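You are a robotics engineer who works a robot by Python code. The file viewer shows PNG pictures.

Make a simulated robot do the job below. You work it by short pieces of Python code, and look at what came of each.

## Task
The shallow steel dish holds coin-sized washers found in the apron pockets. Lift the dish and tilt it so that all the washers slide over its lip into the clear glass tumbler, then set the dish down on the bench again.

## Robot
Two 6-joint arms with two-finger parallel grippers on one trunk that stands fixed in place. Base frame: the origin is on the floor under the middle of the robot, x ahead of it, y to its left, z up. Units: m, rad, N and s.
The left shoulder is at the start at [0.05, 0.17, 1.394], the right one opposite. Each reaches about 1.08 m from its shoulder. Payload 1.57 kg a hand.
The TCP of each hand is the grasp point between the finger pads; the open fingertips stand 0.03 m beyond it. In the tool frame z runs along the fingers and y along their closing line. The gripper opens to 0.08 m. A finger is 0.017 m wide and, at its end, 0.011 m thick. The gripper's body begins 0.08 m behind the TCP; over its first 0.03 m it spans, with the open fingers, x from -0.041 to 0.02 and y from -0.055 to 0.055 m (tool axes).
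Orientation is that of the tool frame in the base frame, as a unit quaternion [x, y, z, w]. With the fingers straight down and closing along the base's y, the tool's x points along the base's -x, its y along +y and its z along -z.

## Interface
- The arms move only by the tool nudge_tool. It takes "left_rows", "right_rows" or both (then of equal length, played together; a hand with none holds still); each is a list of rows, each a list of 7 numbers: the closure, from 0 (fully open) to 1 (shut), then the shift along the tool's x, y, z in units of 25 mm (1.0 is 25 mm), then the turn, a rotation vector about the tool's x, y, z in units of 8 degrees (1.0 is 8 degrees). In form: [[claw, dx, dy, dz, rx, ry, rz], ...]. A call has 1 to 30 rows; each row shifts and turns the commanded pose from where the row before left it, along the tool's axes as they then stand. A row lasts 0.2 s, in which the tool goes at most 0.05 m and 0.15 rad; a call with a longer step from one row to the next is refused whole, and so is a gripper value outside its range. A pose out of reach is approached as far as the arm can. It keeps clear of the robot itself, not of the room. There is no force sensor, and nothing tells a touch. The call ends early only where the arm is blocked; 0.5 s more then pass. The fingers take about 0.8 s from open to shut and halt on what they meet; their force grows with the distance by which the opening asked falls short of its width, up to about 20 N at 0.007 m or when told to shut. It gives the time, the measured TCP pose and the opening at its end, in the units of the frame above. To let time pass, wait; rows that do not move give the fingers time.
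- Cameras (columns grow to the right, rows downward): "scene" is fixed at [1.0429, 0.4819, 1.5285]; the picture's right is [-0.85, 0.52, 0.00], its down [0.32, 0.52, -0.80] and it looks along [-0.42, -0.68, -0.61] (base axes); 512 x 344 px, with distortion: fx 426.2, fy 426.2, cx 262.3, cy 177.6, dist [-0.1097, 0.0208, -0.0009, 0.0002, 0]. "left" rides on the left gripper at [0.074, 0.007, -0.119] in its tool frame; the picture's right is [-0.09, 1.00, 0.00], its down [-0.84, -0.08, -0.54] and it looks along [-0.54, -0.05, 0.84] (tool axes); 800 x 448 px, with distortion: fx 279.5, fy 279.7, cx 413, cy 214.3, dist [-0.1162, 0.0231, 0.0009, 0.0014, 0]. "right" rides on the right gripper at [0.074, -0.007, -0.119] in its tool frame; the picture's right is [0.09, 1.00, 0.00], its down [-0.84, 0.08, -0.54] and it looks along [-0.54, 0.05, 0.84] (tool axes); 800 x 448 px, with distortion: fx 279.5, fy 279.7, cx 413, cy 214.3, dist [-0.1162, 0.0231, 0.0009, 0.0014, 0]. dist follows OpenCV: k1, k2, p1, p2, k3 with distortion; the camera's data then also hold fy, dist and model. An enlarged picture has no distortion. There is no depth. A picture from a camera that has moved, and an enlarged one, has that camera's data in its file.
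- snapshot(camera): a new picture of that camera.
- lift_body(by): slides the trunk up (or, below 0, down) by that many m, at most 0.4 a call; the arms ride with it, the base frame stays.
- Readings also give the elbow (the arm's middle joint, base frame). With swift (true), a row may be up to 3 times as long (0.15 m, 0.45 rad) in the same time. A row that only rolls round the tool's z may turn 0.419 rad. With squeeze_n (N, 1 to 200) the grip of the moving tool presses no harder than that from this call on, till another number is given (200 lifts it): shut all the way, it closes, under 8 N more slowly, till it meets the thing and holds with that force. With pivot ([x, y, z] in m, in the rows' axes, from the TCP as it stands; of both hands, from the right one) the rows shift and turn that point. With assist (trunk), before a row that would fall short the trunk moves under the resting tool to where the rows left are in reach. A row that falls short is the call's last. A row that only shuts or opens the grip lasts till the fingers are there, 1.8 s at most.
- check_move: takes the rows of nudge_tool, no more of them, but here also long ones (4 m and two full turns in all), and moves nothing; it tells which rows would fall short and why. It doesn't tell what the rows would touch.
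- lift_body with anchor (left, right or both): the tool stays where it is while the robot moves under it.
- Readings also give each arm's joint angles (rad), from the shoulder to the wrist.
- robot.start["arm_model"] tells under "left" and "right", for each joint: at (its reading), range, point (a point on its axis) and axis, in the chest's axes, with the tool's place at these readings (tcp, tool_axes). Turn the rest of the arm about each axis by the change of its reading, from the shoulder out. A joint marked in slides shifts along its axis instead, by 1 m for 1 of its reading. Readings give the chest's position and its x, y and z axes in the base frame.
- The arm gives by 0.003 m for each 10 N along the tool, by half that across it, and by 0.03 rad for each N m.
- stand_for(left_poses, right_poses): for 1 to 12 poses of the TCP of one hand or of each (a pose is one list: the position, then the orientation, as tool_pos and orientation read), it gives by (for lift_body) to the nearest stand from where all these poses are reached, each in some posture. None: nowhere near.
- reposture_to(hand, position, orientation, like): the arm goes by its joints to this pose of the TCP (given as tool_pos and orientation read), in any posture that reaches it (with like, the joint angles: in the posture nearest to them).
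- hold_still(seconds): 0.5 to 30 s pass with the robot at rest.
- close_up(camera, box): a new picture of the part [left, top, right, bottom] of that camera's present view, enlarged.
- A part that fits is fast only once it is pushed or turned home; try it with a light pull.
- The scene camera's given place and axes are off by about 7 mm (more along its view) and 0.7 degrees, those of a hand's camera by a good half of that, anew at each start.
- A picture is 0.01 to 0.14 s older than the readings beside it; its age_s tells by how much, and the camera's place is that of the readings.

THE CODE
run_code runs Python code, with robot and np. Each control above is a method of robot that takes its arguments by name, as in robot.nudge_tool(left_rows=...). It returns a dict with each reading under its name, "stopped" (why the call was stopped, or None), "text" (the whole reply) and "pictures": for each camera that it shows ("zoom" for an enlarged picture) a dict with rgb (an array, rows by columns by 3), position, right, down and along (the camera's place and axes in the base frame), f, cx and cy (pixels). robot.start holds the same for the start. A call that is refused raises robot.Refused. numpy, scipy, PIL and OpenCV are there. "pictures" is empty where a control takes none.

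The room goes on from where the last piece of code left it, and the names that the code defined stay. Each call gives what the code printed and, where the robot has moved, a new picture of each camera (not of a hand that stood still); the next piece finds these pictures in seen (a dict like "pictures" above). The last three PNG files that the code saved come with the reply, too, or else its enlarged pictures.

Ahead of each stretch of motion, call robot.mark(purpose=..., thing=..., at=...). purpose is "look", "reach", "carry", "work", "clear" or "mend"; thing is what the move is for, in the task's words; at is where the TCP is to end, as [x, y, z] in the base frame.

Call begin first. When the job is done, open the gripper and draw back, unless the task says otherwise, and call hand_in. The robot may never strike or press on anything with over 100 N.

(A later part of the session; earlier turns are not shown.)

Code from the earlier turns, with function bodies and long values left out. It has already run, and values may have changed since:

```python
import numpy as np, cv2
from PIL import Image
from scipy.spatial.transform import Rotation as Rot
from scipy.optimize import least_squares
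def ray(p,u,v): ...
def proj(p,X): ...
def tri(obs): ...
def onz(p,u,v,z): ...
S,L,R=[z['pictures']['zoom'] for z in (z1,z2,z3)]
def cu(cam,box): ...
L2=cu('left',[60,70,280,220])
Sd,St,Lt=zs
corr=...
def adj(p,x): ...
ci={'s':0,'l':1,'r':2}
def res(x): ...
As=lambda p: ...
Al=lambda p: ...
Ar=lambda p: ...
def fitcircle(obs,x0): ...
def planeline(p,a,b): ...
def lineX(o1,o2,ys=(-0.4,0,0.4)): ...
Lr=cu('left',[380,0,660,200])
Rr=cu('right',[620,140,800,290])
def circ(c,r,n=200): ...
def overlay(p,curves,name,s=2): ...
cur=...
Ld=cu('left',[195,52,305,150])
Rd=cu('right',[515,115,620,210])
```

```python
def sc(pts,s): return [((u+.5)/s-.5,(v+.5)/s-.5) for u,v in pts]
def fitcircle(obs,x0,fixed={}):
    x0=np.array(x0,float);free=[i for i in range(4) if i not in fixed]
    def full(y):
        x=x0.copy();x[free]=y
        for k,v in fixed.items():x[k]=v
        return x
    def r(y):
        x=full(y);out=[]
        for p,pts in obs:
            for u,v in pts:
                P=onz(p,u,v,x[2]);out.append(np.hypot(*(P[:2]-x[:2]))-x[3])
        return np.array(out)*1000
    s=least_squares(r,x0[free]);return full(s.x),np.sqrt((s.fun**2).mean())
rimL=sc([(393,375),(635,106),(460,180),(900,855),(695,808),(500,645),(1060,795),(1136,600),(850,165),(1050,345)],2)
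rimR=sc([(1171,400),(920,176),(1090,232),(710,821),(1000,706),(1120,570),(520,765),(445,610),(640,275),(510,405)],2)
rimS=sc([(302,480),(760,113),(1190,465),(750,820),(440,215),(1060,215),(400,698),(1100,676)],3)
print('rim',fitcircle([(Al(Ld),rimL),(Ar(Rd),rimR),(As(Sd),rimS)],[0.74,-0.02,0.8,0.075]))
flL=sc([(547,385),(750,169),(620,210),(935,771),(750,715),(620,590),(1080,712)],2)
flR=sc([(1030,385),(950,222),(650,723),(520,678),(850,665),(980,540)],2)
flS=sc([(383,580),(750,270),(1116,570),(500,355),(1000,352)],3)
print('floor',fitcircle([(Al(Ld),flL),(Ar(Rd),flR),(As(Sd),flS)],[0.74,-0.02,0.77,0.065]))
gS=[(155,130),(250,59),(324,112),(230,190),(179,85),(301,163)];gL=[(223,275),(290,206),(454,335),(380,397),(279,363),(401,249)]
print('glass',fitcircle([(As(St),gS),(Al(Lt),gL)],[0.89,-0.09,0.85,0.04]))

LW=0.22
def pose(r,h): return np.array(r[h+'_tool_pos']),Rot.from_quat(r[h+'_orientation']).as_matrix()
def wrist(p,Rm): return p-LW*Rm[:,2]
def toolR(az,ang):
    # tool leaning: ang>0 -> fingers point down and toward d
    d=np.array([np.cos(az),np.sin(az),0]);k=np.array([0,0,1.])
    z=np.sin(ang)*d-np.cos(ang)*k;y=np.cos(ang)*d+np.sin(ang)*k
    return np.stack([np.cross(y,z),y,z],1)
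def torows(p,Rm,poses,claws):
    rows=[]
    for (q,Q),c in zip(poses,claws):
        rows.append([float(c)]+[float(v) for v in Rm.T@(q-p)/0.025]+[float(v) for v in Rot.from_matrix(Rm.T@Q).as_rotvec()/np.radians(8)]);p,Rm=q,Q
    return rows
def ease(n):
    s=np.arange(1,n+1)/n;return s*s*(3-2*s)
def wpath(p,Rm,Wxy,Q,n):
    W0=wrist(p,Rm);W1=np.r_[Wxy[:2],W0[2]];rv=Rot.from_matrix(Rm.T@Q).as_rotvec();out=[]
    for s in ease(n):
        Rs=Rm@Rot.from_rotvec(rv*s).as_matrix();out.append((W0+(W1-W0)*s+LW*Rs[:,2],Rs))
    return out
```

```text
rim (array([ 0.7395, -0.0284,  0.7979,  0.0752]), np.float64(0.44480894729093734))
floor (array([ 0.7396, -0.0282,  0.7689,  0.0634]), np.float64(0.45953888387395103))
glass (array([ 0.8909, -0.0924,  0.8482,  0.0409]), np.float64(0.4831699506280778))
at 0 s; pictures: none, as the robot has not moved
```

```python
AZ=np.radians(98);AL=np.radians(20)
dvec=np.array([np.cos(AZ),np.sin(AZ),0])
Dc=np.array([0.7395,-0.0284,0.798]);Gc=np.array([0.8909,-0.0924,0.8482])
Rg=toolR(AZ,AL);Pg=Dc-0.0745*dvec-0.004*Rg[:,2];Wg=wrist(Pg,Rg);print(Pg,Wg)
st=robot.start
pl,Rl=pose(st,'left');pr,Rr_=pose(st,'right')
n=16
lp=wpath(pl,Rl,Wg,Rg,n);rp=wpath(pr,Rr_,wrist(pr,Rr_)+[-0.09,0,0],Rr_,n)
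lrows=torows(pl,Rl,lp,0.52*ease(n));rrows=torows(pr,Rr_,rp,[0]*n)
chk=robot.check_move(left_rows=lrows,right_rows=rrows);print(chk['text'])
# reach of the later pouring poses
lipT=Rg.T@(Dc+0.075*dvec-Pg);print('lip in tool',lipT)
ps=[]
for th in (60,75,90,105,120):
    Q=toolR(AZ,AL-np.radians(th));lip=Gc-0.012*dvec+[0,0,0.01];p=lip-Q@lipT
    print(th,p,wrist(p,Q),robot.stand_for(left_poses=[list(p)+list(Rot.from_matrix(Q).as_quat())])['text'])
```

```text
[ 0.7501 -0.1035  0.8018] [ 0.7605 -0.178   1.0085]
every row is in reach
lip in tool [-0.      0.1405  0.0551]
60 [ 0.9026 -0.1758  0.9907] [ 0.8829 -0.0357  1.1593] by: None
75 [ 0.8975 -0.1394  1.0049] [0.8724 0.0391 1.1311] by: None
90 [ 0.892  -0.1006  1.0091] [0.8633 0.1042 1.0843] by: None
105 [ 0.8866 -0.062   1.003 ] [0.8561 0.155  1.0221] by: None
120 [ 0.8816 -0.0264  0.987 ] [0.8515 0.1882 0.9488] by: None
at 0 s; pictures: scene
```

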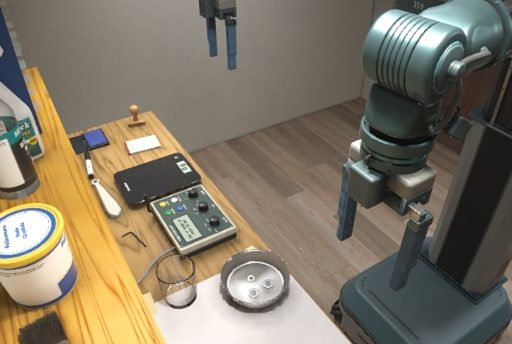

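```python
seq=[(np.r_[Wg[:2],wrist(pl,Rl)[2]]+LW*Rg[:,2],Rg)]
for th in (30,60,75,90,105,120):
    Q=toolR(AZ,AL-np.radians(th));lip=Gc-0.012*dvec+[0,0,0.01];W=wrist(lip-Q@lipT,Q);W[2]=wrist(pl,Rl)[2]
    seq.append((W+LW*Q[:,2],Q))
print(robot.check_move(left_rows=torows(pl,Rl,seq,[0.5]*len(seq)))['text'])
for p,Q in seq: print(robot.stand_for(left_poses=[list(p-[0,0,0.3])+list(Rot.from_matrix(Q).as_quat())])['text'])
```

```text
left hand would fall short: row 1, 2, 3, 4, 5, 6, 7 (row 1: the arm can't take that pose from this posture; short by 0.317 m and 0.314 rad; another posture of the arm reaches the last pose; with assist the robot looks for a place from which the rows are in reach)
by: None
by: None
by: None
by: None
by: None
by: -0.3
by: -0.3
at 0 s; pictures: scene
```

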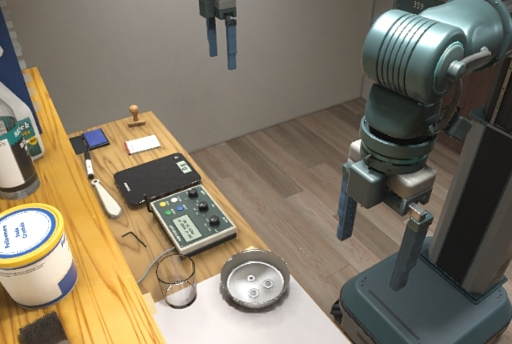

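```python
Wz=wrist(pl,Rl)[2]
def pourpose(th,Wz,off=-0.012):
    Q=toolR(AZ,AL-np.radians(th));W=wrist(Gc+off*dvec-Q@lipT,Q);W[2]=Wz;return W+LW*Q[:,2],Q
seq=[];W0=wrist(pl,Rl);rv=Rot.from_matrix(Rl.T@Rg).as_rotvec()
for s in np.arange(1,9)/8:
    Q=Rl@Rot.from_rotvec(rv*s).as_matrix();seq.append((W0+(np.r_[Wg[:2],Wz]-W0)*s+LW*Q[:,2],Q))
W1=wrist(*pourpose(60,Wz));W0=np.r_[Wg[:2],Wz]
for s in np.arange(1,11)/10:
    Q=toolR(AZ,AL-np.radians(60*s));seq.append((W0+(W1-W0)*s+LW*Q[:,2],Q))
seq+=[pourpose(t,Wz) for t in np.linspace(65,120,12)]
rr=torows(pr,Rr_,wpath(pr,Rr_,wrist(pr,Rr_)+[-0.09,0,0],Rr_,8),[0]*8)+[[0]*7]*22
print(robot.check_move(left_rows=torows(pl,Rl,seq,[0.5]*30),right_rows=rr)['text'])
def ikL(p,Q):
    W=wrist(p,Q);v=W[:2]-[0.05,0.17];a=np.arctan2(v[1],v[0]);u=np.array([np.cos(a),np.sin(a),0])
    return np.degrees(a),np.linalg.norm(v),np.degrees(np.arccos(Q[:,2]@u))
for i in (7,12,17,20,23,26,29):print(i,np.array(ikL(*seq[i])))
```

```text
every row is in reach
7 [-26.0972   0.7912 101.0541]
12 [-19.737    0.8199  85.3644]
17 [-13.8736   0.858   76.1443]
20 [-9.0433  0.8328 76.1082]
23 [-4.6284  0.8159 78.1446]
26 [-1.0653  0.8063 80.9695]
29 [ 1.3001  0.8017 83.4024]
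at 0 s; pictures: scene
```

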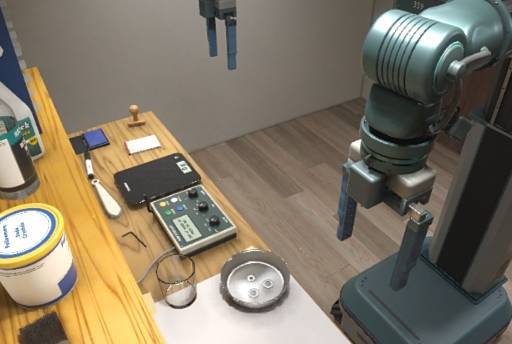

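```python
def show(r,hands=('left',)):
    print('t',r['time'],'stopped',r['stopped'],'chest',r['chest position'])
    for h in hands:
        p,Q=pose(r,h);print(h,p,'W',wrist(p,Q),'z',Q[:,2],'y',Q[:,1],'w',r[h+'_gripper_width'],r[h+'_joint angles'])
robot.mark(purpose='reach',thing='steel dish',at=[float(v) for v in Pg])
r=robot.nudge_tool(left_rows=lrows,right_rows=rrows);show(r,('left','right'))
p,Q=pose(r,'left')
if r['stopped'] is None and np.linalg.norm(p[:2]-Pg[:2])<0.01:
    hi=r['pictures'].get('left')
    r=robot.lift_body(by=float(Pg[2]+0.06-p[2]));show(r,('left','right'))
```

```text
t 2.1 stopped None chest [0.0015, 0.0002, 1.3927]
left [0.7545 0.0937 1.1757] W [0.7578 0.0574 1.3927] z [-0.0151  0.165  -0.9862] y [-0.0609  0.9843  0.1657] w 0.0591 [-0.157, 0.0, 0.141, 0.175, -0.161, -1.613, 0.218]
right [ 0.5808 -0.3455  1.1726] W [ 0.5812 -0.3459  1.3926] z [-0.002  0.002 -1.   ] y [0.    1.    0.002] w 0.0798 [0.319, 0.0, 0.079, 0.079, 0.0, -1.571, -0.319]
at 2 s; pictures: scene, right, left
```

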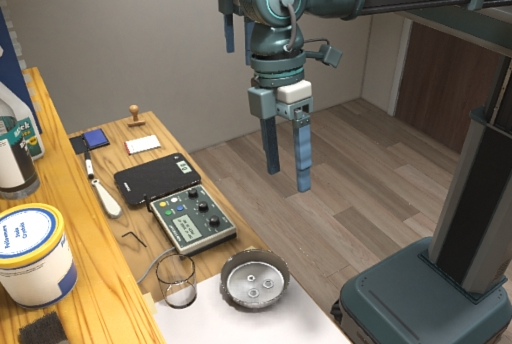

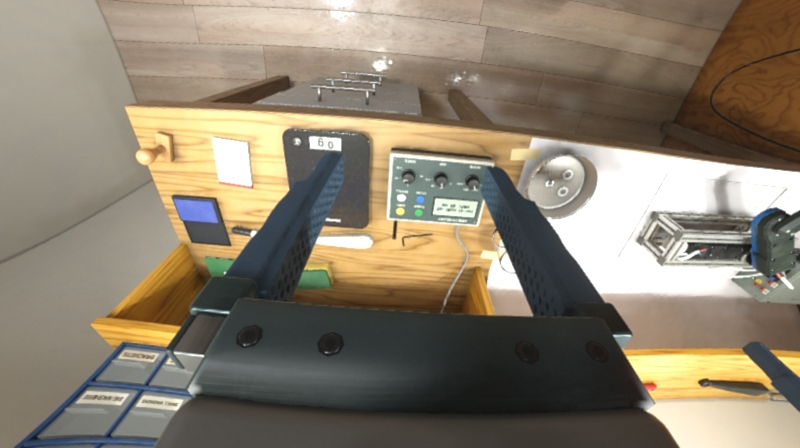

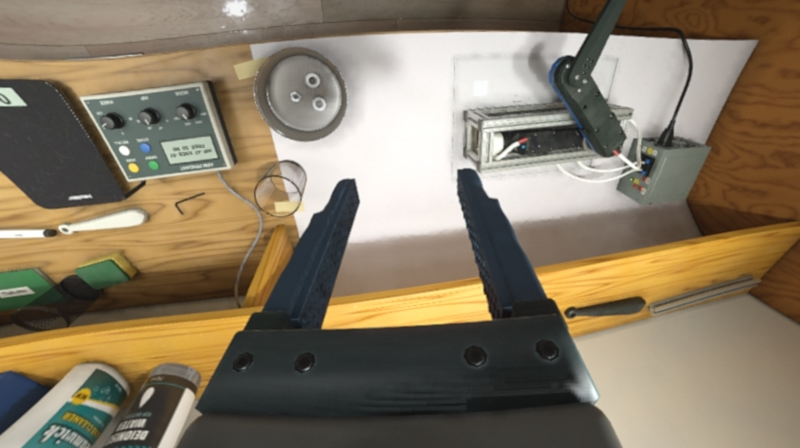

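```python
print(r['text']); print(np.array(lrows)); print([ (i,q[0]) for i,q in enumerate(lp)][6:9])
```

```text
time: 2.1
left_tool_pos: [0.7545, 0.0937, 1.1757]
left_orientation: [-0.031, 0.996, 0.083, -0.005]
left_gripper_width: 0.0591
left_joint angles: [-0.157, 0.0, 0.141, 0.175, -0.161, -1.613, 0.218]
left_elbow: [0.6577, 0.0724, 1.3934]
left hand out of reach, approached as far as the arm can: row 8 (row 8: the arm can't take that pose from this posture; short by 0.012 m and 0.017 rad)
right_tool_pos: [0.5808, -0.3455, 1.1726]
right_orientation: [0.0, 1.0, 0.001, -0.001]
right_gripper_width: 0.0798
right_joint angles: [0.319, 0.0, 0.079, 0.079, 0.0, -1.571, -0.319]
right_elbow: [0.4857, -0.3156, 1.3939]
left joints allow a turn about the tool's z of: [3.142, -2.793]
right joints allow a turn about the tool's z of: [3.316, -2.618]
trunk travel left (down, up): [-0.899, 0.071]
chest position: [0.0015, 0.0002, 1.3927]
chest axes: [[1.0, 0.0001, -0.0014], [-0.0001, 1.0, 0.0002], [0.0014, -0.0002, 1.0]]
[[ 0.0058  0.0007 -0.1675 -0.0001 -0.028   0.002  -0.0113]
 [ 0.0223  0.003  -0.4735 -0.0028 -0.0792  0.0056 -0.0319]
 [ 0.048   0.0088 -0.7357 -0.0146 -0.1231  0.0087 -0.0495]
 [ 0.0813  0.0197 -0.9538 -0.0392 -0.1596  0.0113 -0.0642]
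 [ 0.1206  0.0357 -1.1271 -0.0771 -0.1889  0.0134 -0.076 ]
 [ 0.1645  0.0563 -1.255  -0.1264 -0.2108  0.015  -0.0848]
 [ 0.2115  0.0798 -1.337  -0.183  -0.2255  0.016  -0.0907]
 [ 0.26    0.104  -1.3728 -0.2412 -0.2328  0.0165 -0.0936]
 [ 0.3085  0.1262 -1.3631 -0.2948 -0.2328  0.0165 -0.0936]
 [ 0.3555  0.1437 -1.3088 -0.3368 -0.2255  0.016  -0.0907]
 [ 0.3994  0.1537 -1.2118 -0.3609 -0.2108  0.015  -0.0848]
 [ 0.4388  0.1538 -1.0742 -0.3614 -0.1889  0.0134 -0.076 ]
 [ 0.472   0.1421 -0.8982 -0.3338 -0.1596  0.0113 -0.0642]
 [ 0.4977  0.1174 -0.6857 -0.2755 -0.1231  0.0087 -0.0495]
 [ 0.5142  0.0793 -0.4377 -0.1862 -0.0792  0.0056 -0.0319]
 [ 0.52    0.0289 -0.154  -0.0678 -0.028   0.002  -0.0113]]
[(6, array([0.7557, 0.1197, 1.1742])), (7, array([0.755 , 0.0848, 1.1753])), (8, array([0.7543, 0.0498, 1.1767]))]
at 2 s; pictures: none, as the robot has not moved
```

```python
pl,Rl=pose(r,'left');pr,Rr_=pose(r,'right');mid=seen['left'];midR=seen['right']
n=14
lp=wpath(pl,Rl,Wg,Rg,n);rp=wpath(pr,Rr_,[0.5376,-0.3453],Rr_,n)
lrows=torows(pl,Rl,lp,0.26+0.26*ease(n));rrows=torows(pr,Rr_,rp,[0]*n)
print(robot.check_move(left_rows=lrows,right_rows=rrows)['text'])
r=robot.nudge_tool(left_rows=lrows,right_rows=rrows);show(r,('left','right'))
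def warn(r): 
    w=[l for l in r['text'].split('\n') if 'reach' in l or 'short' in l or 'block' in l];print(w) if w else None;return bool(w) or r['stopped'] is not None
p,Q=pose(r,'left');print('err',p[:2]-Pg[:2],Rot.from_matrix(Rg.T@Q).as_rotvec())
if not warn(r) and np.linalg.norm(p[:2]-Pg[:2])<0.02:
    hi=r['pictures'].get('left')
    r=robot.lift_body(by=float(Pg[2]+0.06-p[2]));show(r,('left','right'));warn(r)
```

```text
left hand would fall short: row 4, 9 (row 4: the arm can't take that pose from this posture; short by 0.016 m and 0.017 rad; no clear posture reaches the last pose from here; with assist the robot looks for a place from which the rows are in reach)
t 4.1 stopped None chest [0.0016, -0.0002, 1.3931]
left [0.754  0.047  1.1767] W [0.7595 0.0017 1.3919] z [-0.0248  0.2059 -0.9783] y [-0.0838  0.9747  0.2073] w 0.0531 [-0.232, 0.0, 0.147, 0.18, -0.194, -1.642, 0.314]
right [ 0.5695 -0.3456  1.1728] W [ 0.5699 -0.346   1.3928] z [-0.002  0.002 -1.   ] y [0.    1.    0.002] w 0.0798 [0.326, 0.0, 0.073, 0.073, 0.0, -1.571, -0.326]
err [0.0039 0.1505] [ 0.1401 -0.0078  0.0524]
["left hand out of reach, approached as far as the arm can: row 5 (row 5: the arm can't take that pose from this posture; short by 0.009 m and 0.0 rad)"]
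at 4 s; pictures: scene, right, left
```

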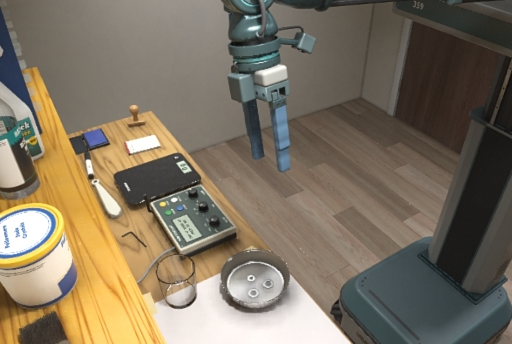

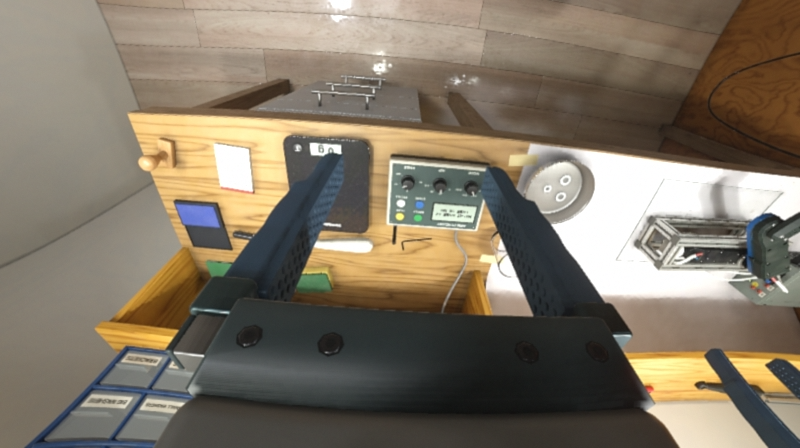

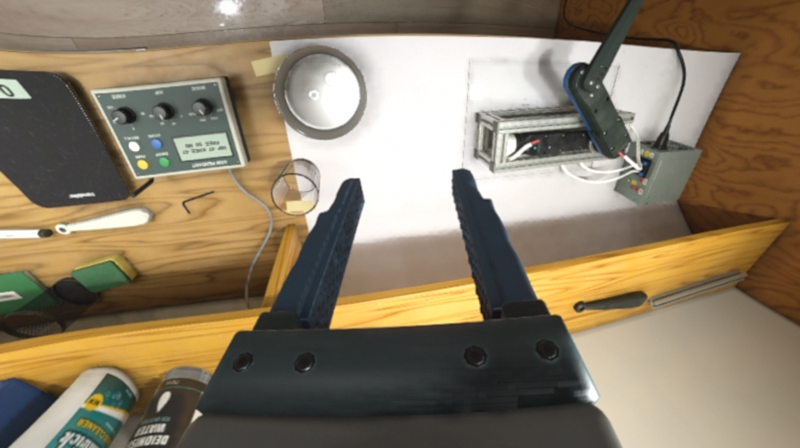

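```python
pl,Rl=pose(r,'left');pr,Rr_=pose(r,'right');mid2=seen['left']
print(r['chest axes'])
def shiftz(path,dz): return [(p+[0,0,dz],Q) for p,Q in path]
for n in (10,):
  for dz in (-0.004,-0.003,-0.002,-0.001,-0.0005,0,0.0005,0.001,0.0015,0.002,0.003,0.004):
    lp=shiftz(wpath(pl,Rl,Wg,Rg,n),dz)
    print(n,dz,robot.check_move(left_rows=torows(pl,Rl,lp,[0.5]*n))['text'][:150])
```

```text
[[1.0, 0.0, -0.0014], [0.0, 1.0, 0.0005], [0.0014, -0.0005, 1.0]]
10 -0.004 left hand would fall short: row 1 (row 1: the arm can't take that pose from this posture; short by 0.004 m and 0.0 rad; no clear posture reaches the l
10 -0.003 left hand would fall short: row 1 (row 1: the arm can't take that pose from this posture; short by 0.003 m and 0.0 rad; no clear posture reaches the l
10 -0.002 every row is in reach
10 -0.001 every row is in reach
10 -0.0005 every row is in reach
10 0 every row is in reach
10 0.0005 every row is in reach
10 0.001 every row is in reach
10 0.0015 every row is in reach
10 0.002 left hand would fall short: row 2 (row 2: the arm can't take that pose from this posture; short by 0.012 m and 0.017 rad; no clear posture reaches the
10 0.003 left hand would fall short: row 1 (row 1: the arm can't take that pose from this posture; short by 0.004 m and 0.0 rad; no clear posture reaches the l
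10 0.004 left hand would fall short: row 1 (row 1: the arm can't take that pose from this posture; short by 0.005 m and 0.0 rad; no clear posture reaches the l
at 4 s; pictures: scene
```

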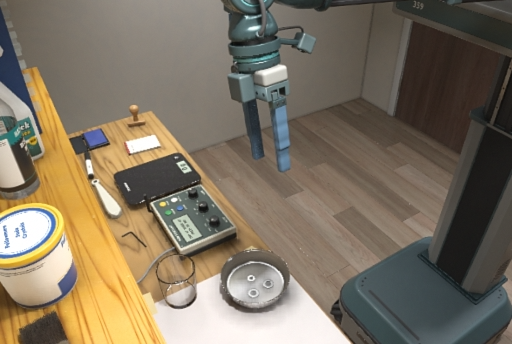

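```python
def ok(rows,hand='left'): return robot.check_move(**{hand+'_rows':rows})['text'].startswith('every')
def ramp(p0,path,a,b):
    s=np.cumsum([np.linalg.norm(q[0]-w[0]) for q,w in zip(path,[(p0,0)]+path[:-1])]);s=s/max(s[-1],1e-9)
    return [(p+[0,0,a+(b-a)*k],Q) for (p,Q),k in zip(path,s)]
grid=np.arange(-0.004,0.00401,0.0005)
def centre(p0,R0,path,claws,hand='left',verbose=True):
    A=[a for a in grid if ok(torows(p0,R0,shiftz(path[:1],a),claws[:1]),hand)]
    a=float(np.mean(A))
    B=[b for b in a+grid*1.5 if ok(torows(p0,R0,ramp(p0,path,a,b),claws),hand)]
    if verbose:print('start band',np.array(A)[[0,-1]],'end band',np.array(B))
    b=float(np.median(B));rows=torows(p0,R0,ramp(p0,path,a,b),claws)
    assert ok(rows,hand);return rows
n=10
lrows=centre(pl,Rl,wpath(pl,Rl,Wg,Rg,n),0.335+0.185*ease(n))
rrows=centre(pr,Rr_,wpath(pr,Rr_,[0.5376,-0.3453],Rr_,n),[0]*n,'right')
print(robot.check_move(left_rows=lrows,right_rows=rrows)['text'])
```

```text
start band [-0.0025  0.002 ] end band [-0.004  -0.0033 -0.0025 -0.0018 -0.001  -0.0003  0.0005]
start band [-0.003   0.0025] end band [-0.0017 -0.001  -0.0002  0.0005  0.0013  0.002   0.0028]
every row is in reach
at 4 s; pictures: scene
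```

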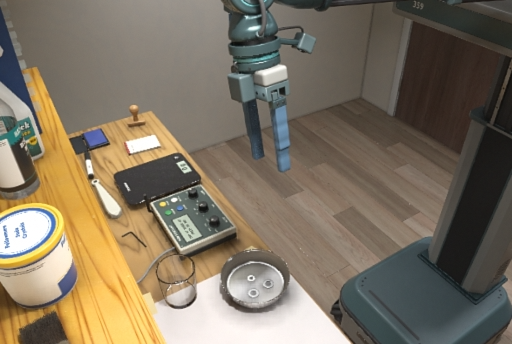

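```python
r=robot.nudge_tool(left_rows=lrows,right_rows=rrows);show(r,('left','right'))
p,Q=pose(r,'left');print('err',p[:2]-Pg[:2],Rot.from_matrix(Rg.T@Q).as_rotvec())
if not warn(r) and np.linalg.norm(p[:2]-Pg[:2])<0.02:
    hi=r['pictures'].get('left')
    r=robot.lift_body(by=float(Pg[2]+0.06-p[2]));show(r,('left','right'));warn(r)
```

```text
t 7.2 stopped None chest [0.0015, -0.0006, 1.3934]
left [ 0.7489 -0.1047  1.1852] W [ 0.7587 -0.1792  1.392 ] z [-0.0444  0.3384 -0.9399] y [-0.1259  0.9315  0.3413] w 0.039 [-0.456, 0.0, 0.178, 0.209, -0.291, -1.758, 0.564]
right [ 0.5357 -0.3466  1.1724] W [ 0.5361 -0.347   1.3924] z [-0.002  0.002 -1.   ] y [0.    1.    0.002] w 0.0798 [0.347, 0.0, 0.058, 0.058, 0.0, -1.571, -0.347]
err [-0.0012 -0.0012] [ 0.0007 -0.0031  0.005 ]
t 11.3 stopped None chest [0.0018, -0.0007, 1.069]
left [ 0.7491 -0.1021  0.863 ] W [ 0.7588 -0.1761  1.0699] z [-0.0443  0.3366 -0.9406] y [-0.1259  0.9321  0.3395] w 0.039 [-0.456, 0.0, 0.178, 0.209, -0.291, -1.758, 0.564]
right [ 0.5363 -0.3458  0.8489] W [ 0.5367 -0.3462  1.0689] z [-0.002  0.002 -1.   ] y [0.    1.    0.002] w 0.0798 [0.346, 0.0, 0.058, 0.058, 0.0, -1.571, -0.346]
at 11 s; pictures: scene, right, left
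```

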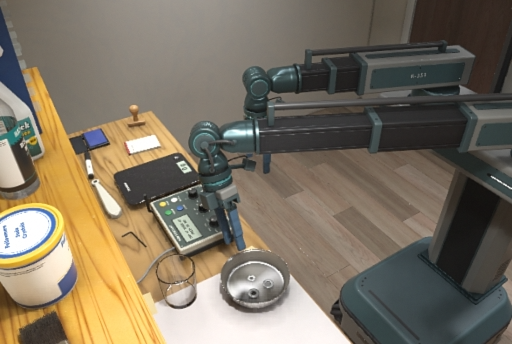

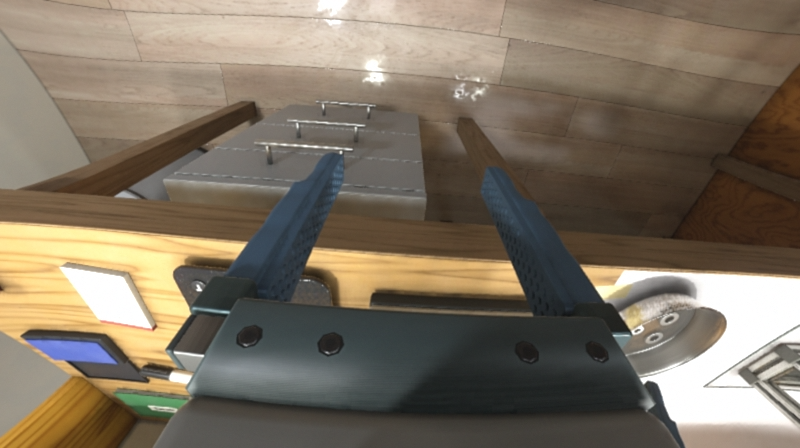

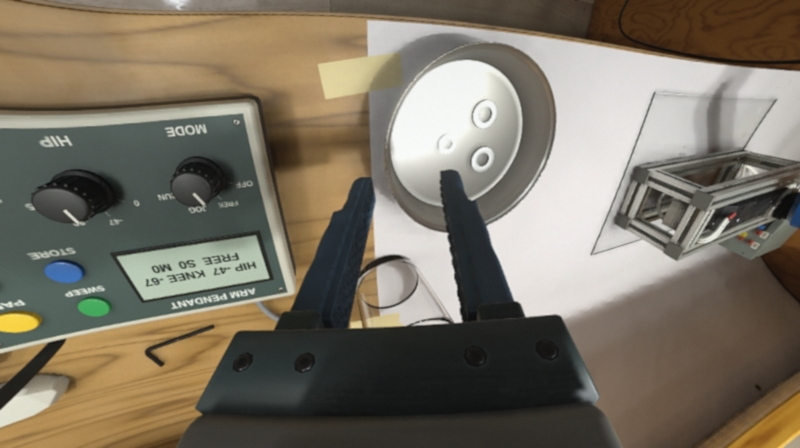

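```python
pre=r
Ln=cu('left',[300,20,580,250]); Rn=cu('right',[590,260,740,390]); Lg=cu('left',[320,230,500,340])
cur=[circ([0.7395,-0.0284,0.7979],0.0752,80),circ([0.7395,-0.0284,0.7689],0.0634,80),circ(Gc,0.0409,60),circ([0.8909,-0.0925,0.7555],0.035,60),np.array([[0.741,-0.043,0.7708],[0.7172,-0.0104,0.7714],[0.7571,-0.0062,0.7714],[0.6816,-0.1399,0.7555],[0.705,-0.1361,0.7558],[0.9455,-0.139,0.7556],[0.9522,-0.078,0.7557]])]
overlay(Al(Ln),cur,'o1.png');overlay(Ar(Rn),cur,'o2.png');overlay(Al(Lg),cur,'o3.png')
```

```text
at 11 s; pictures: o1.png, o2.png, o3.png
```

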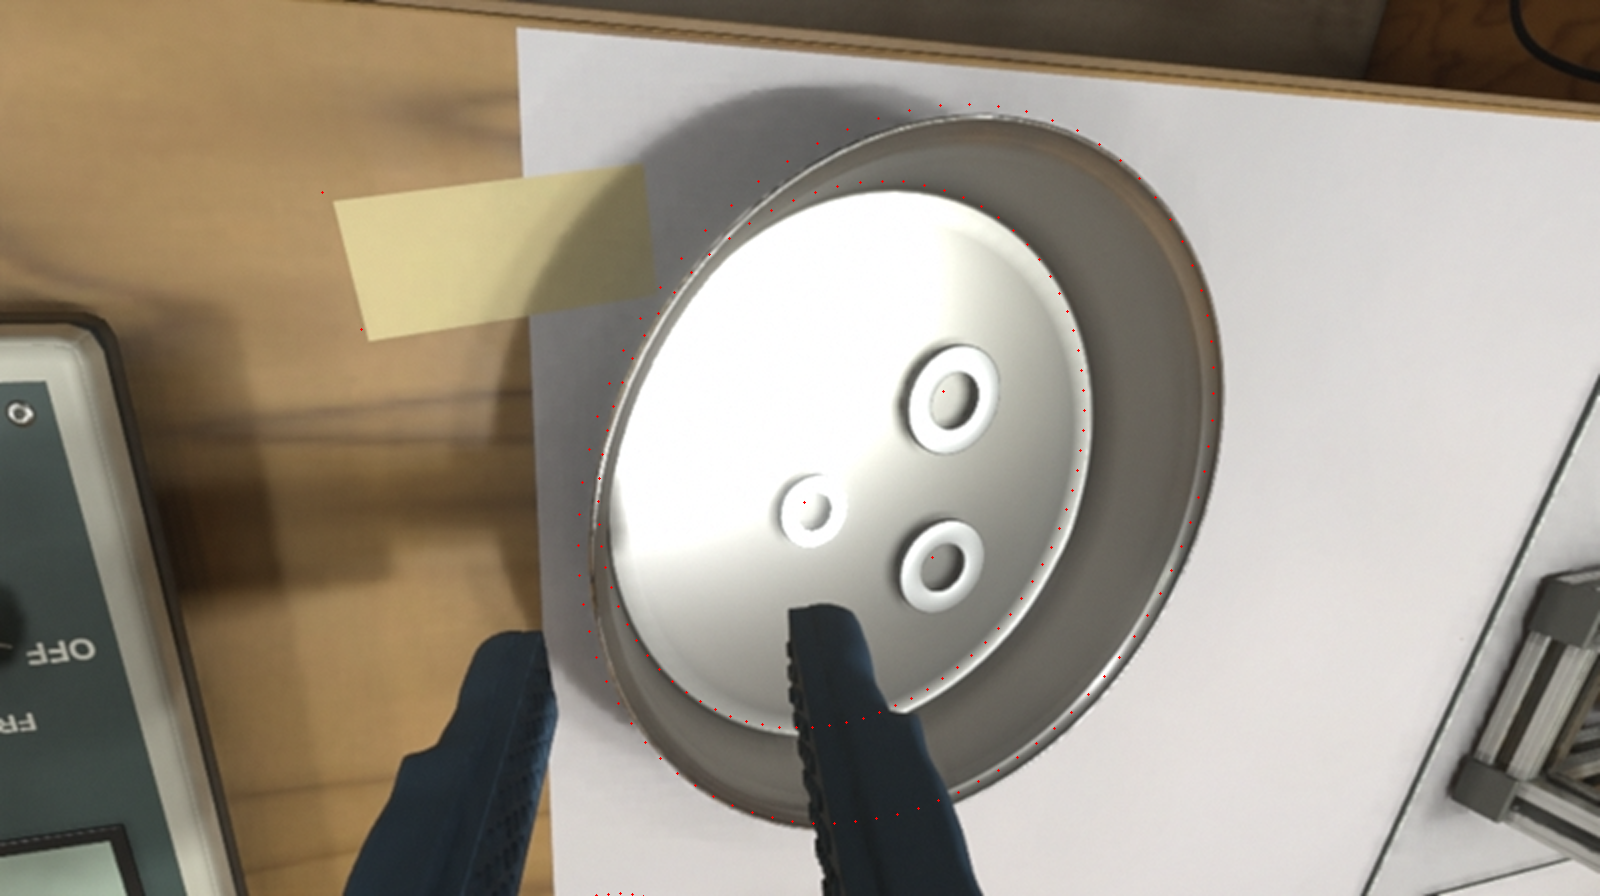

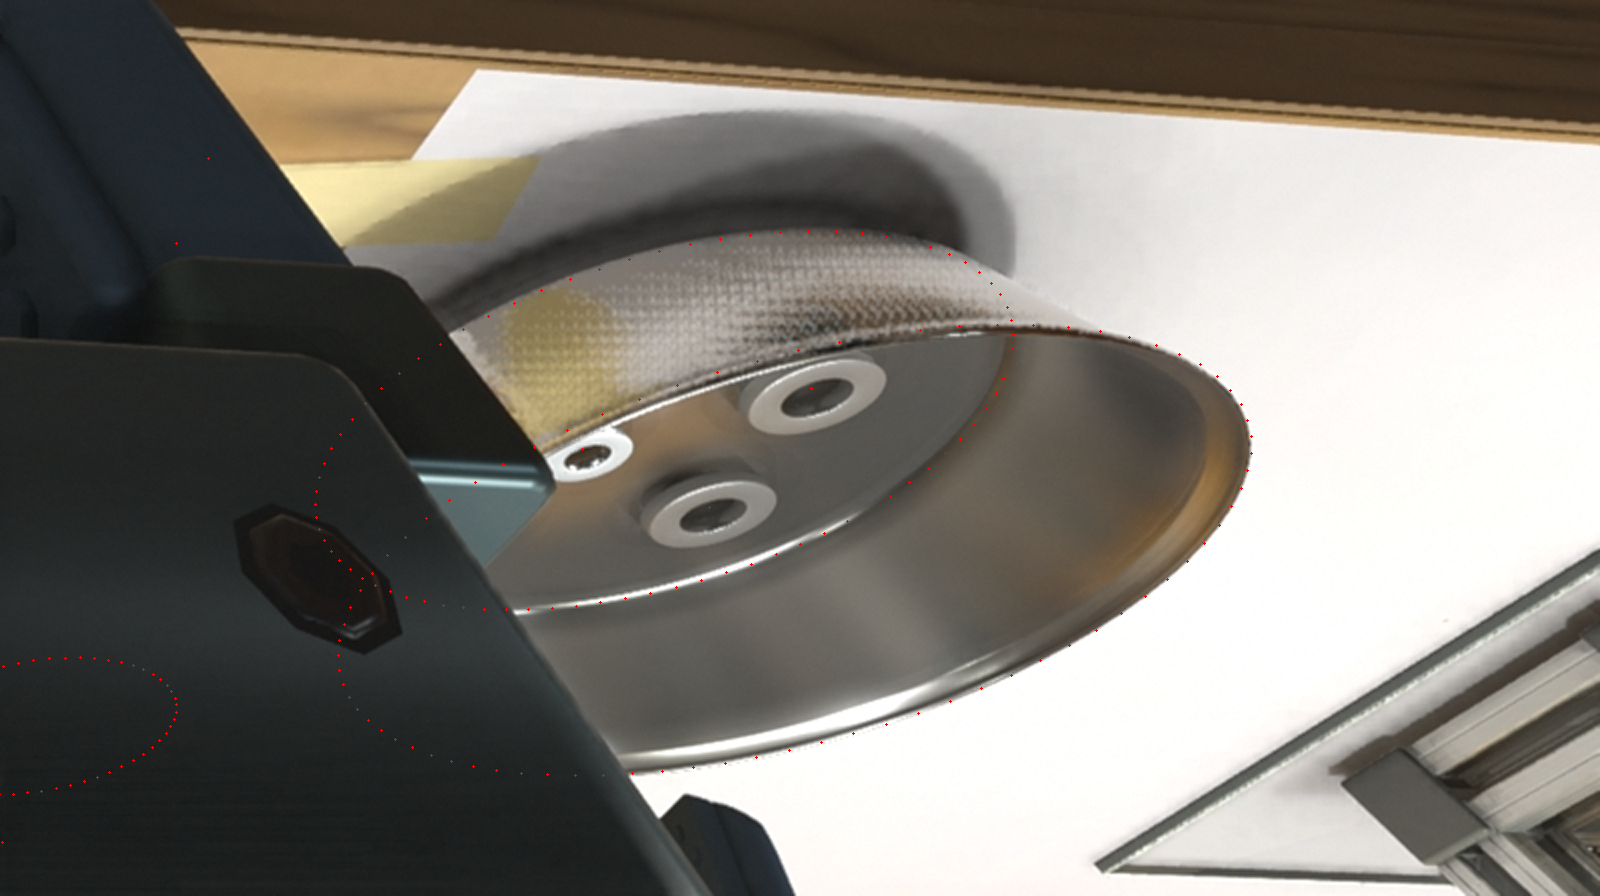

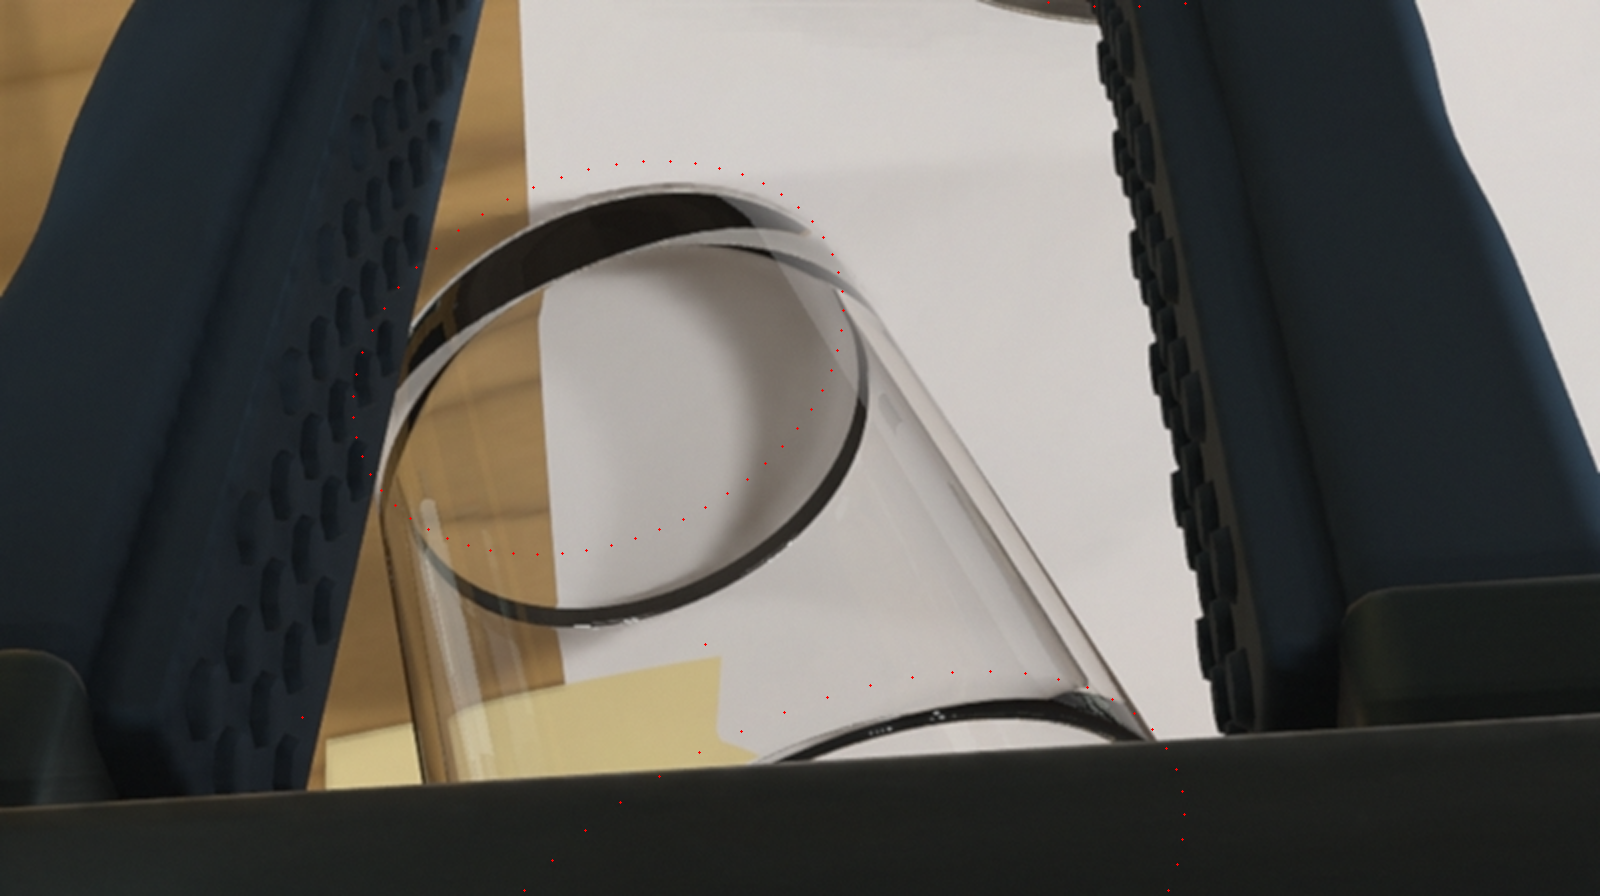

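```python
def adjm(p,x):
    q=dict(p);B=np.stack([p['right'],p['down'],p['along']],1);B2=B@Rot.from_rotvec(x[3:6]).as_matrix()
    q['position']=np.array(p['position'])+B@x[:3];q['right'],q['down'],q['along']=B2.T;return q
h=lambda u,v:sc([(u,v)],2)[0]
corr2={k:list(v) for k,v in corr.items()}
for k,uv in dict(small=(813,511),w1=(954,399),w2=(942,566),tape1=(334,201),tape2=(369,341),scr1=(20,412)).items(): corr2[k].append(('l',Ln,*h(*uv)))
for k,uv in dict(small=(586,457),w1=(818,398),w2=(713,514)).items(): corr2[k].append(('r',Rn,*h(*uv)))
corr2['tape3'].append(('l',Lg,*h(326,738)))
corr2['paper']=[('l',Ln,*h(516,28)),('r',Rn,*h(477,70)),('l',Ld,*h(358,81)),('r',Rd,*h(521,35))]
corr2['tape5']=[('l',Ln,*h(644,164)),('r',Rn,*h(541,155)),('r',Rd,*h(596,144))]
corr2['tape6']=[('l',Ln,*h(657,295)),('r',Rn,*h(494,240)),('r',Rd,*h(574,251))]
corr2['plate']=[('l',Lr,119,152),('r',Rr,296,54),('r',Rn,*h(1096,866))]
Lp=seen['left']
Lq=cu('left',[0,100,300,380])
overlay(Lq,[],'o1.png')
Sq=cu('scene',[190,170,290,260]);overlay(Sq,[],'o2.png',3)
Lf=cu('left',[330,150,490,240]);overlay(Lf,[],'o3.png')
```

```text
at 11 s; pictures: o1.png, o2.png, o3.png
```

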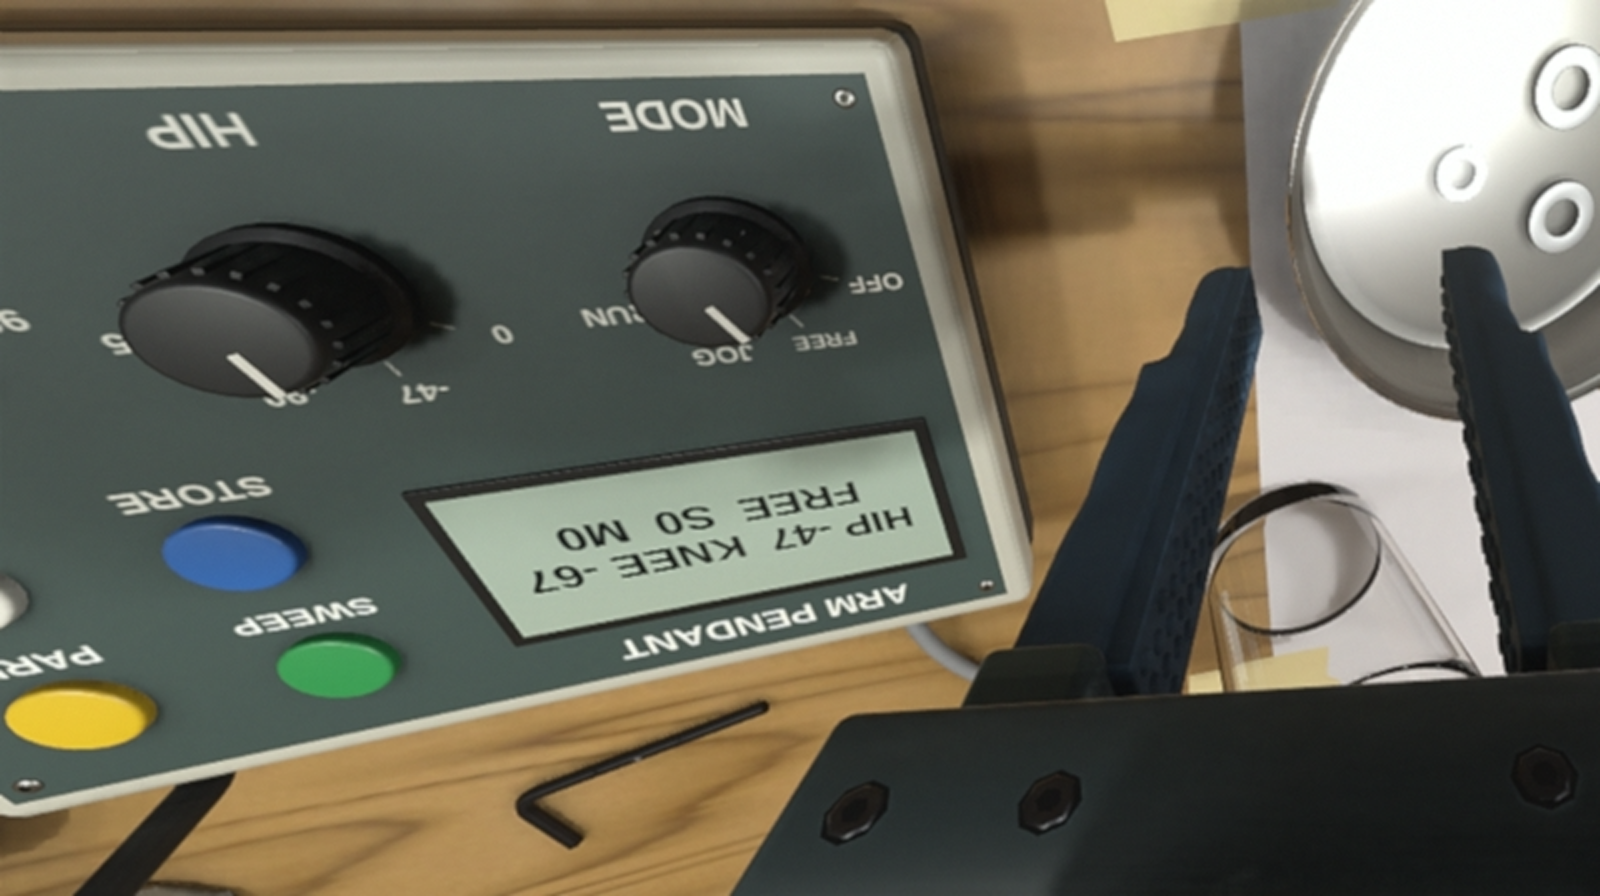

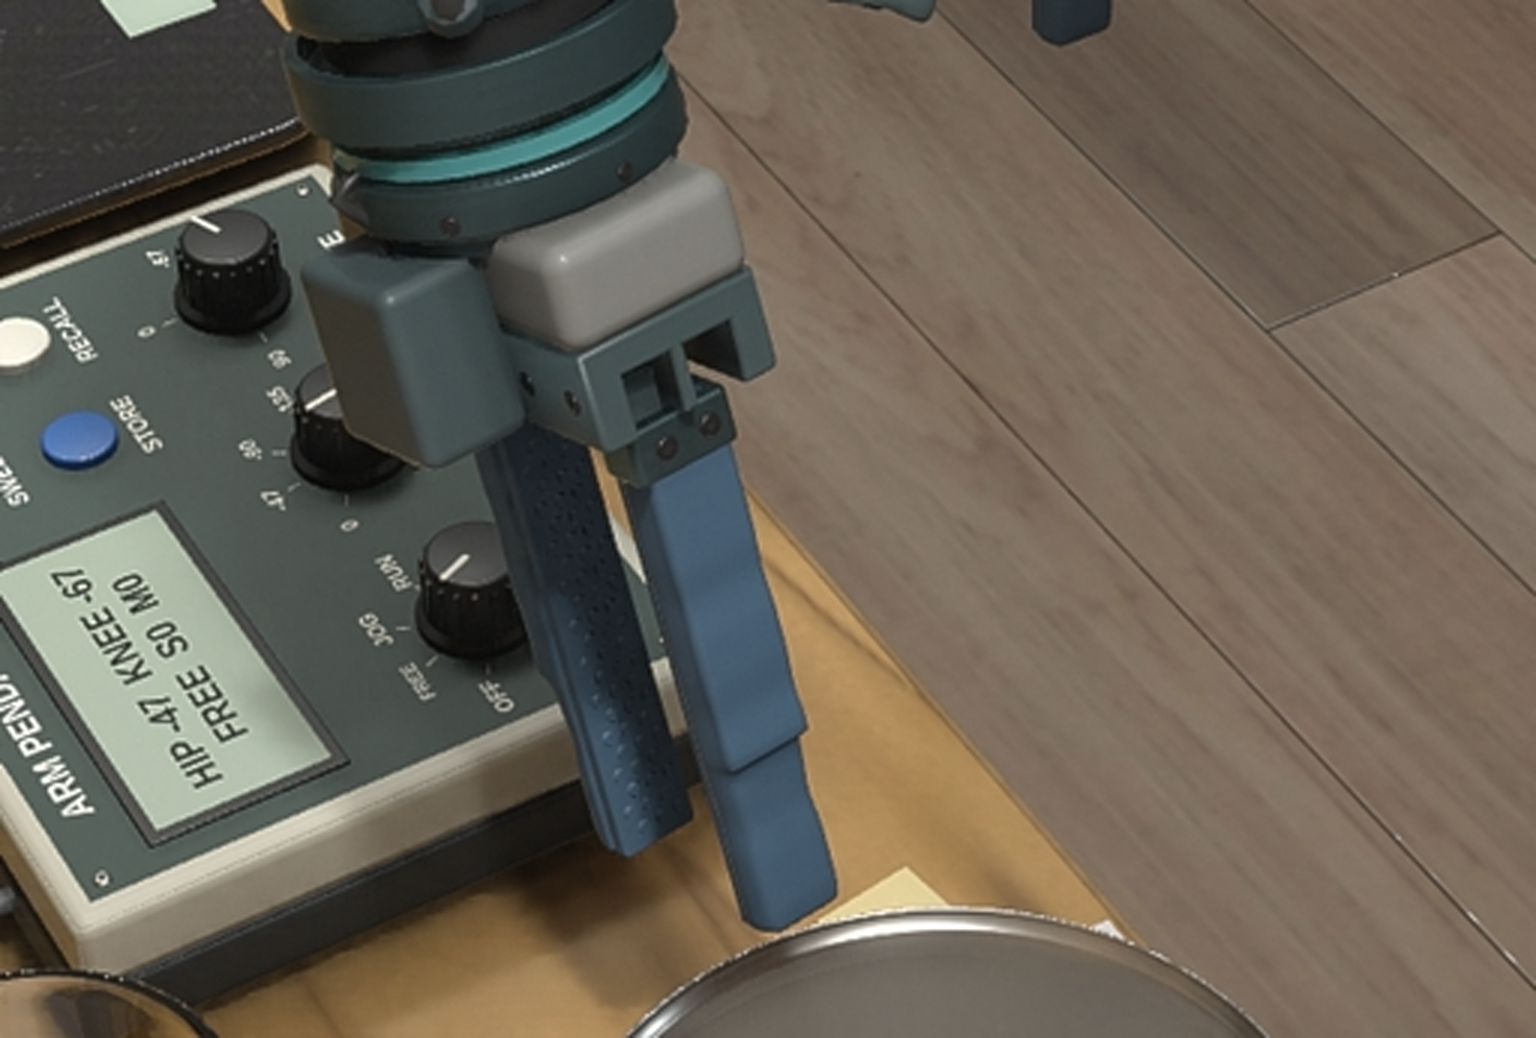

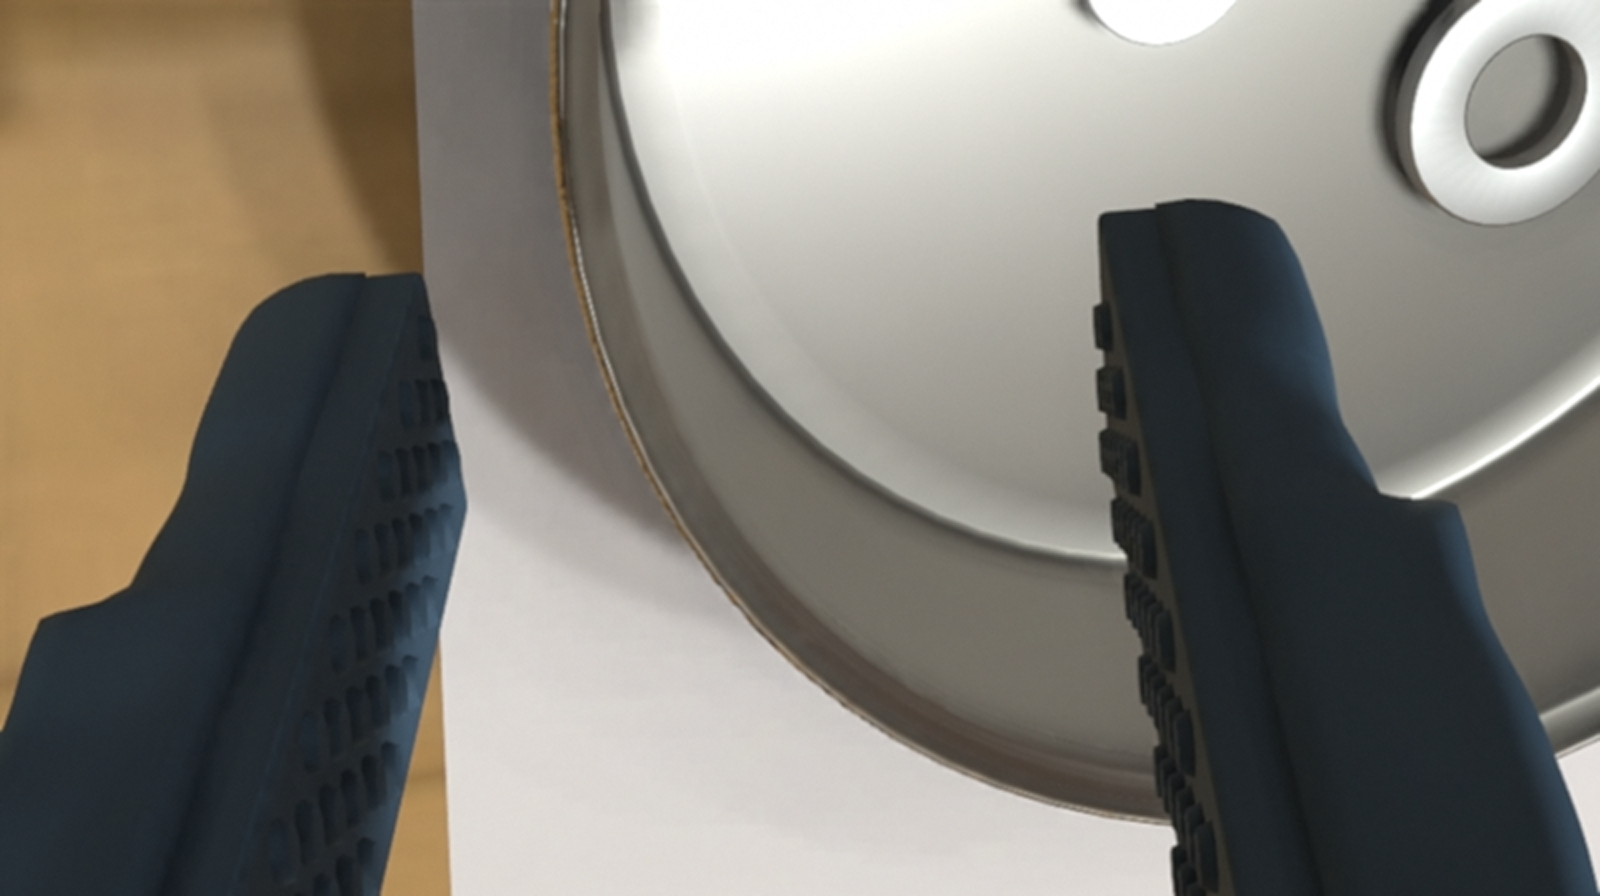

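```python
for k,uv in dict(scr1=(844,97),scr2=(986,585),scr4=(28,786),blue=(230,556),green=(336,668),yellow=(77,720),allen1=(766,707),allen2=(577,843)).items(): corr2[k].append(('l',Lq,*h(*uv)))
names=list(corr2)
X0=np.array([tri([(p,u,v) for c,p,u,v in corr2[n]])[0] for n in names])
pp,Qp=pose(pre,'left')
tips=[(pp+Qp@[0.008,-0.020,0.03],h(420,273)),(pp+Qp@[0.008,0.020,0.03],h(1101,214)),(pp+Qp@[-0.008,-0.020,0.03],h(467,505))]
print([proj(Lf,X)[0]-uv for X,uv in tips])
views={}
for n in names:
    for c,p,u,v in corr2[n]:
        if c!='s': views.setdefault(tuple(np.round(p['position'],3)),len(views))
print(views)
def cam(c,p,x):
    q=adjm(p,x[:18].reshape(3,6)[ci[c]])
    k=tuple(np.round(p['position'],3))
    if c!='s' and k in views: q=adj(q,x[18:18+6*len(views)].reshape(-1,6)[views[k]])
    return q
nv=18+6*len(views)
def res(x):
    cm=x[:18].reshape(3,6);V=x[18:nv].reshape(-1,6);X=x[nv:].reshape(-1,3);r=[]
    for i,n in enumerate(names):
        for c,p,u,v in corr2[n]: r+=list((proj(cam(c,p,x),X[i])[0]-[u,v])/1.0)
    for Xt,uv in tips: r+=list((proj(adjm(Lf,cm[1]),Xt)[0]-uv)/8)
    r+=list(cm[0,:3]/0.005)+list(cm[0,3:]/0.008)
    for k in(1,2): r+=list(cm[k,:3]/0.0025)+list(cm[k,3:]/0.0045)
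    r+=list(V[:,:3].ravel()/0.0005)+list(V[:,3:].ravel()/0.001)
    t=[X[names.index(n),2] for n in('tape1','tape2','tape3','tape4','tape5','tape6','paper')]
    r+=list((np.array(t)-np.mean(t))/0.0005)
    return np.array(r)
sol=least_squares(res,np.r_[np.zeros(nv),X0.ravel()],loss='soft_l1');xs=sol.x
print(xs[:nv].reshape(-1,6));print(np.abs(sol.fun).max(),np.sqrt((sol.fun**2).mean()))
PX=dict(zip(names,xs[nv:].reshape(-1,3)))
for n in names:print(n,PX[n])
As=lambda p:cam('s',p,xs);Al=lambda p:cam('l',p,xs);Ar=lambda p:cam('r',p,xs)
print([proj(Al(Lf),X)[0]-uv for X,uv in tips])
rimN=sc([(985,113),(1224,390),(1170,600),(1000,775),(800,827),(650,745),(590,560),(640,340),(800,172),(1130,170)],2)
rim=fitcircle([(Al(Ld),rimL),(Ar(Rd),rimR),(As(Sd),rimS),(Al(Ln),rimN)],[0.74,-0.02,0.8,0.075]);print('rim',rim)
print('floor',fitcircle([(Al(Ld),flL),(Ar(Rd),flR),(As(Sd),flS)],[0.74,-0.02,0.77,0.065]))
gl=fitcircle([(As(St),gS),(Al(Lt),gL),(Al(Lg),sc([(990,699),(850,727),(1100,715)],2))],[0.89,-0.09,0.85,0.04]);print('glass',gl)
```

```text
[array([ 45.2896, -17.7205]), array([ 42.8737, -16.8198]), array([ 41.5938, -16.3124])]
{(np.float64(0.683), np.float64(0.279), np.float64(1.29)): 0, (np.float64(0.554), np.float64(-0.354), np.float64(1.292)): 1, (np.float64(0.68), np.float64(-0.147), np.float64(0.977)): 2, (np.float64(0.464), np.float64(-0.354), np.float64(0.968)): 3}
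[[ 0.0072  0.0061 -0.0018 -0.0078  0.0053  0.0094]
 [ 0.0056 -0.0017 -0.0014  0.001  -0.0038 -0.0002]
 [ 0.0013  0.005   0.0034 -0.0007  0.0052  0.0007]
 [ 0.0001 -0.0001  0.0003 -0.0006 -0.0007  0.0002]
 [ 0.0001  0.0001 -0.0001 -0.     -0.0004 -0.0008]
 [-0.0003 -0.     -0.0002  0.0001  0.0011 -0.0001]
 [-0.     -0.      0.0001  0.0002  0.0004  0.001 ]]
410.9337542722137 30.526206596580856
small [ 0.7419 -0.0374  0.7745]
w1 [ 0.7181 -0.0046  0.7754]
w2 [ 0.7578 -0.0005  0.7752]
white [ 0.7912 -0.3463  0.8024]
yellow [ 0.8234 -0.3464  0.8025]
blue [ 0.791  -0.3083  0.8022]
green [ 0.8232 -0.3084  0.8021]
scr1 [ 0.7104 -0.1839  0.8   ]
scr2 [ 0.8399 -0.1845  0.7995]
scr3 [ 0.7106 -0.3637  0.7995]
scr4 [ 0.8394 -0.3635  0.8005]
allen1 [ 0.9059 -0.2652  0.7621]
allen2 [ 0.9466 -0.33    0.7625]
tape1 [ 0.6827 -0.1338  0.7591]
tape2 [ 0.7063 -0.1304  0.7593]
tape3 [ 0.9458 -0.132   0.7597]
tape4 [ 0.9519 -0.0721  0.7592]
paper [ 0.6544 -0.0985  0.7592]
tape5 [ 0.6746 -0.0743  0.7589]
tape6 [ 0.6978 -0.0708  0.7591]
plate [0.7412 0.2297 0.6316]
[array([6.255, 3.879]), array([0.3432, 4.9714]), array([4.6128, 3.3267])]
rim (array([ 0.7402, -0.0228,  0.801 ,  0.0749]), np.float64(0.5250523620295108))
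floor (array([ 0.7405, -0.0224,  0.7729,  0.0631]), np.float64(0.45283756130184183))
glass (array([ 0.891 , -0.0859,  0.8518,  0.0406]), np.float64(0.5139963154745055))
at 11 s; pictures: none, as the robot has not moved
```

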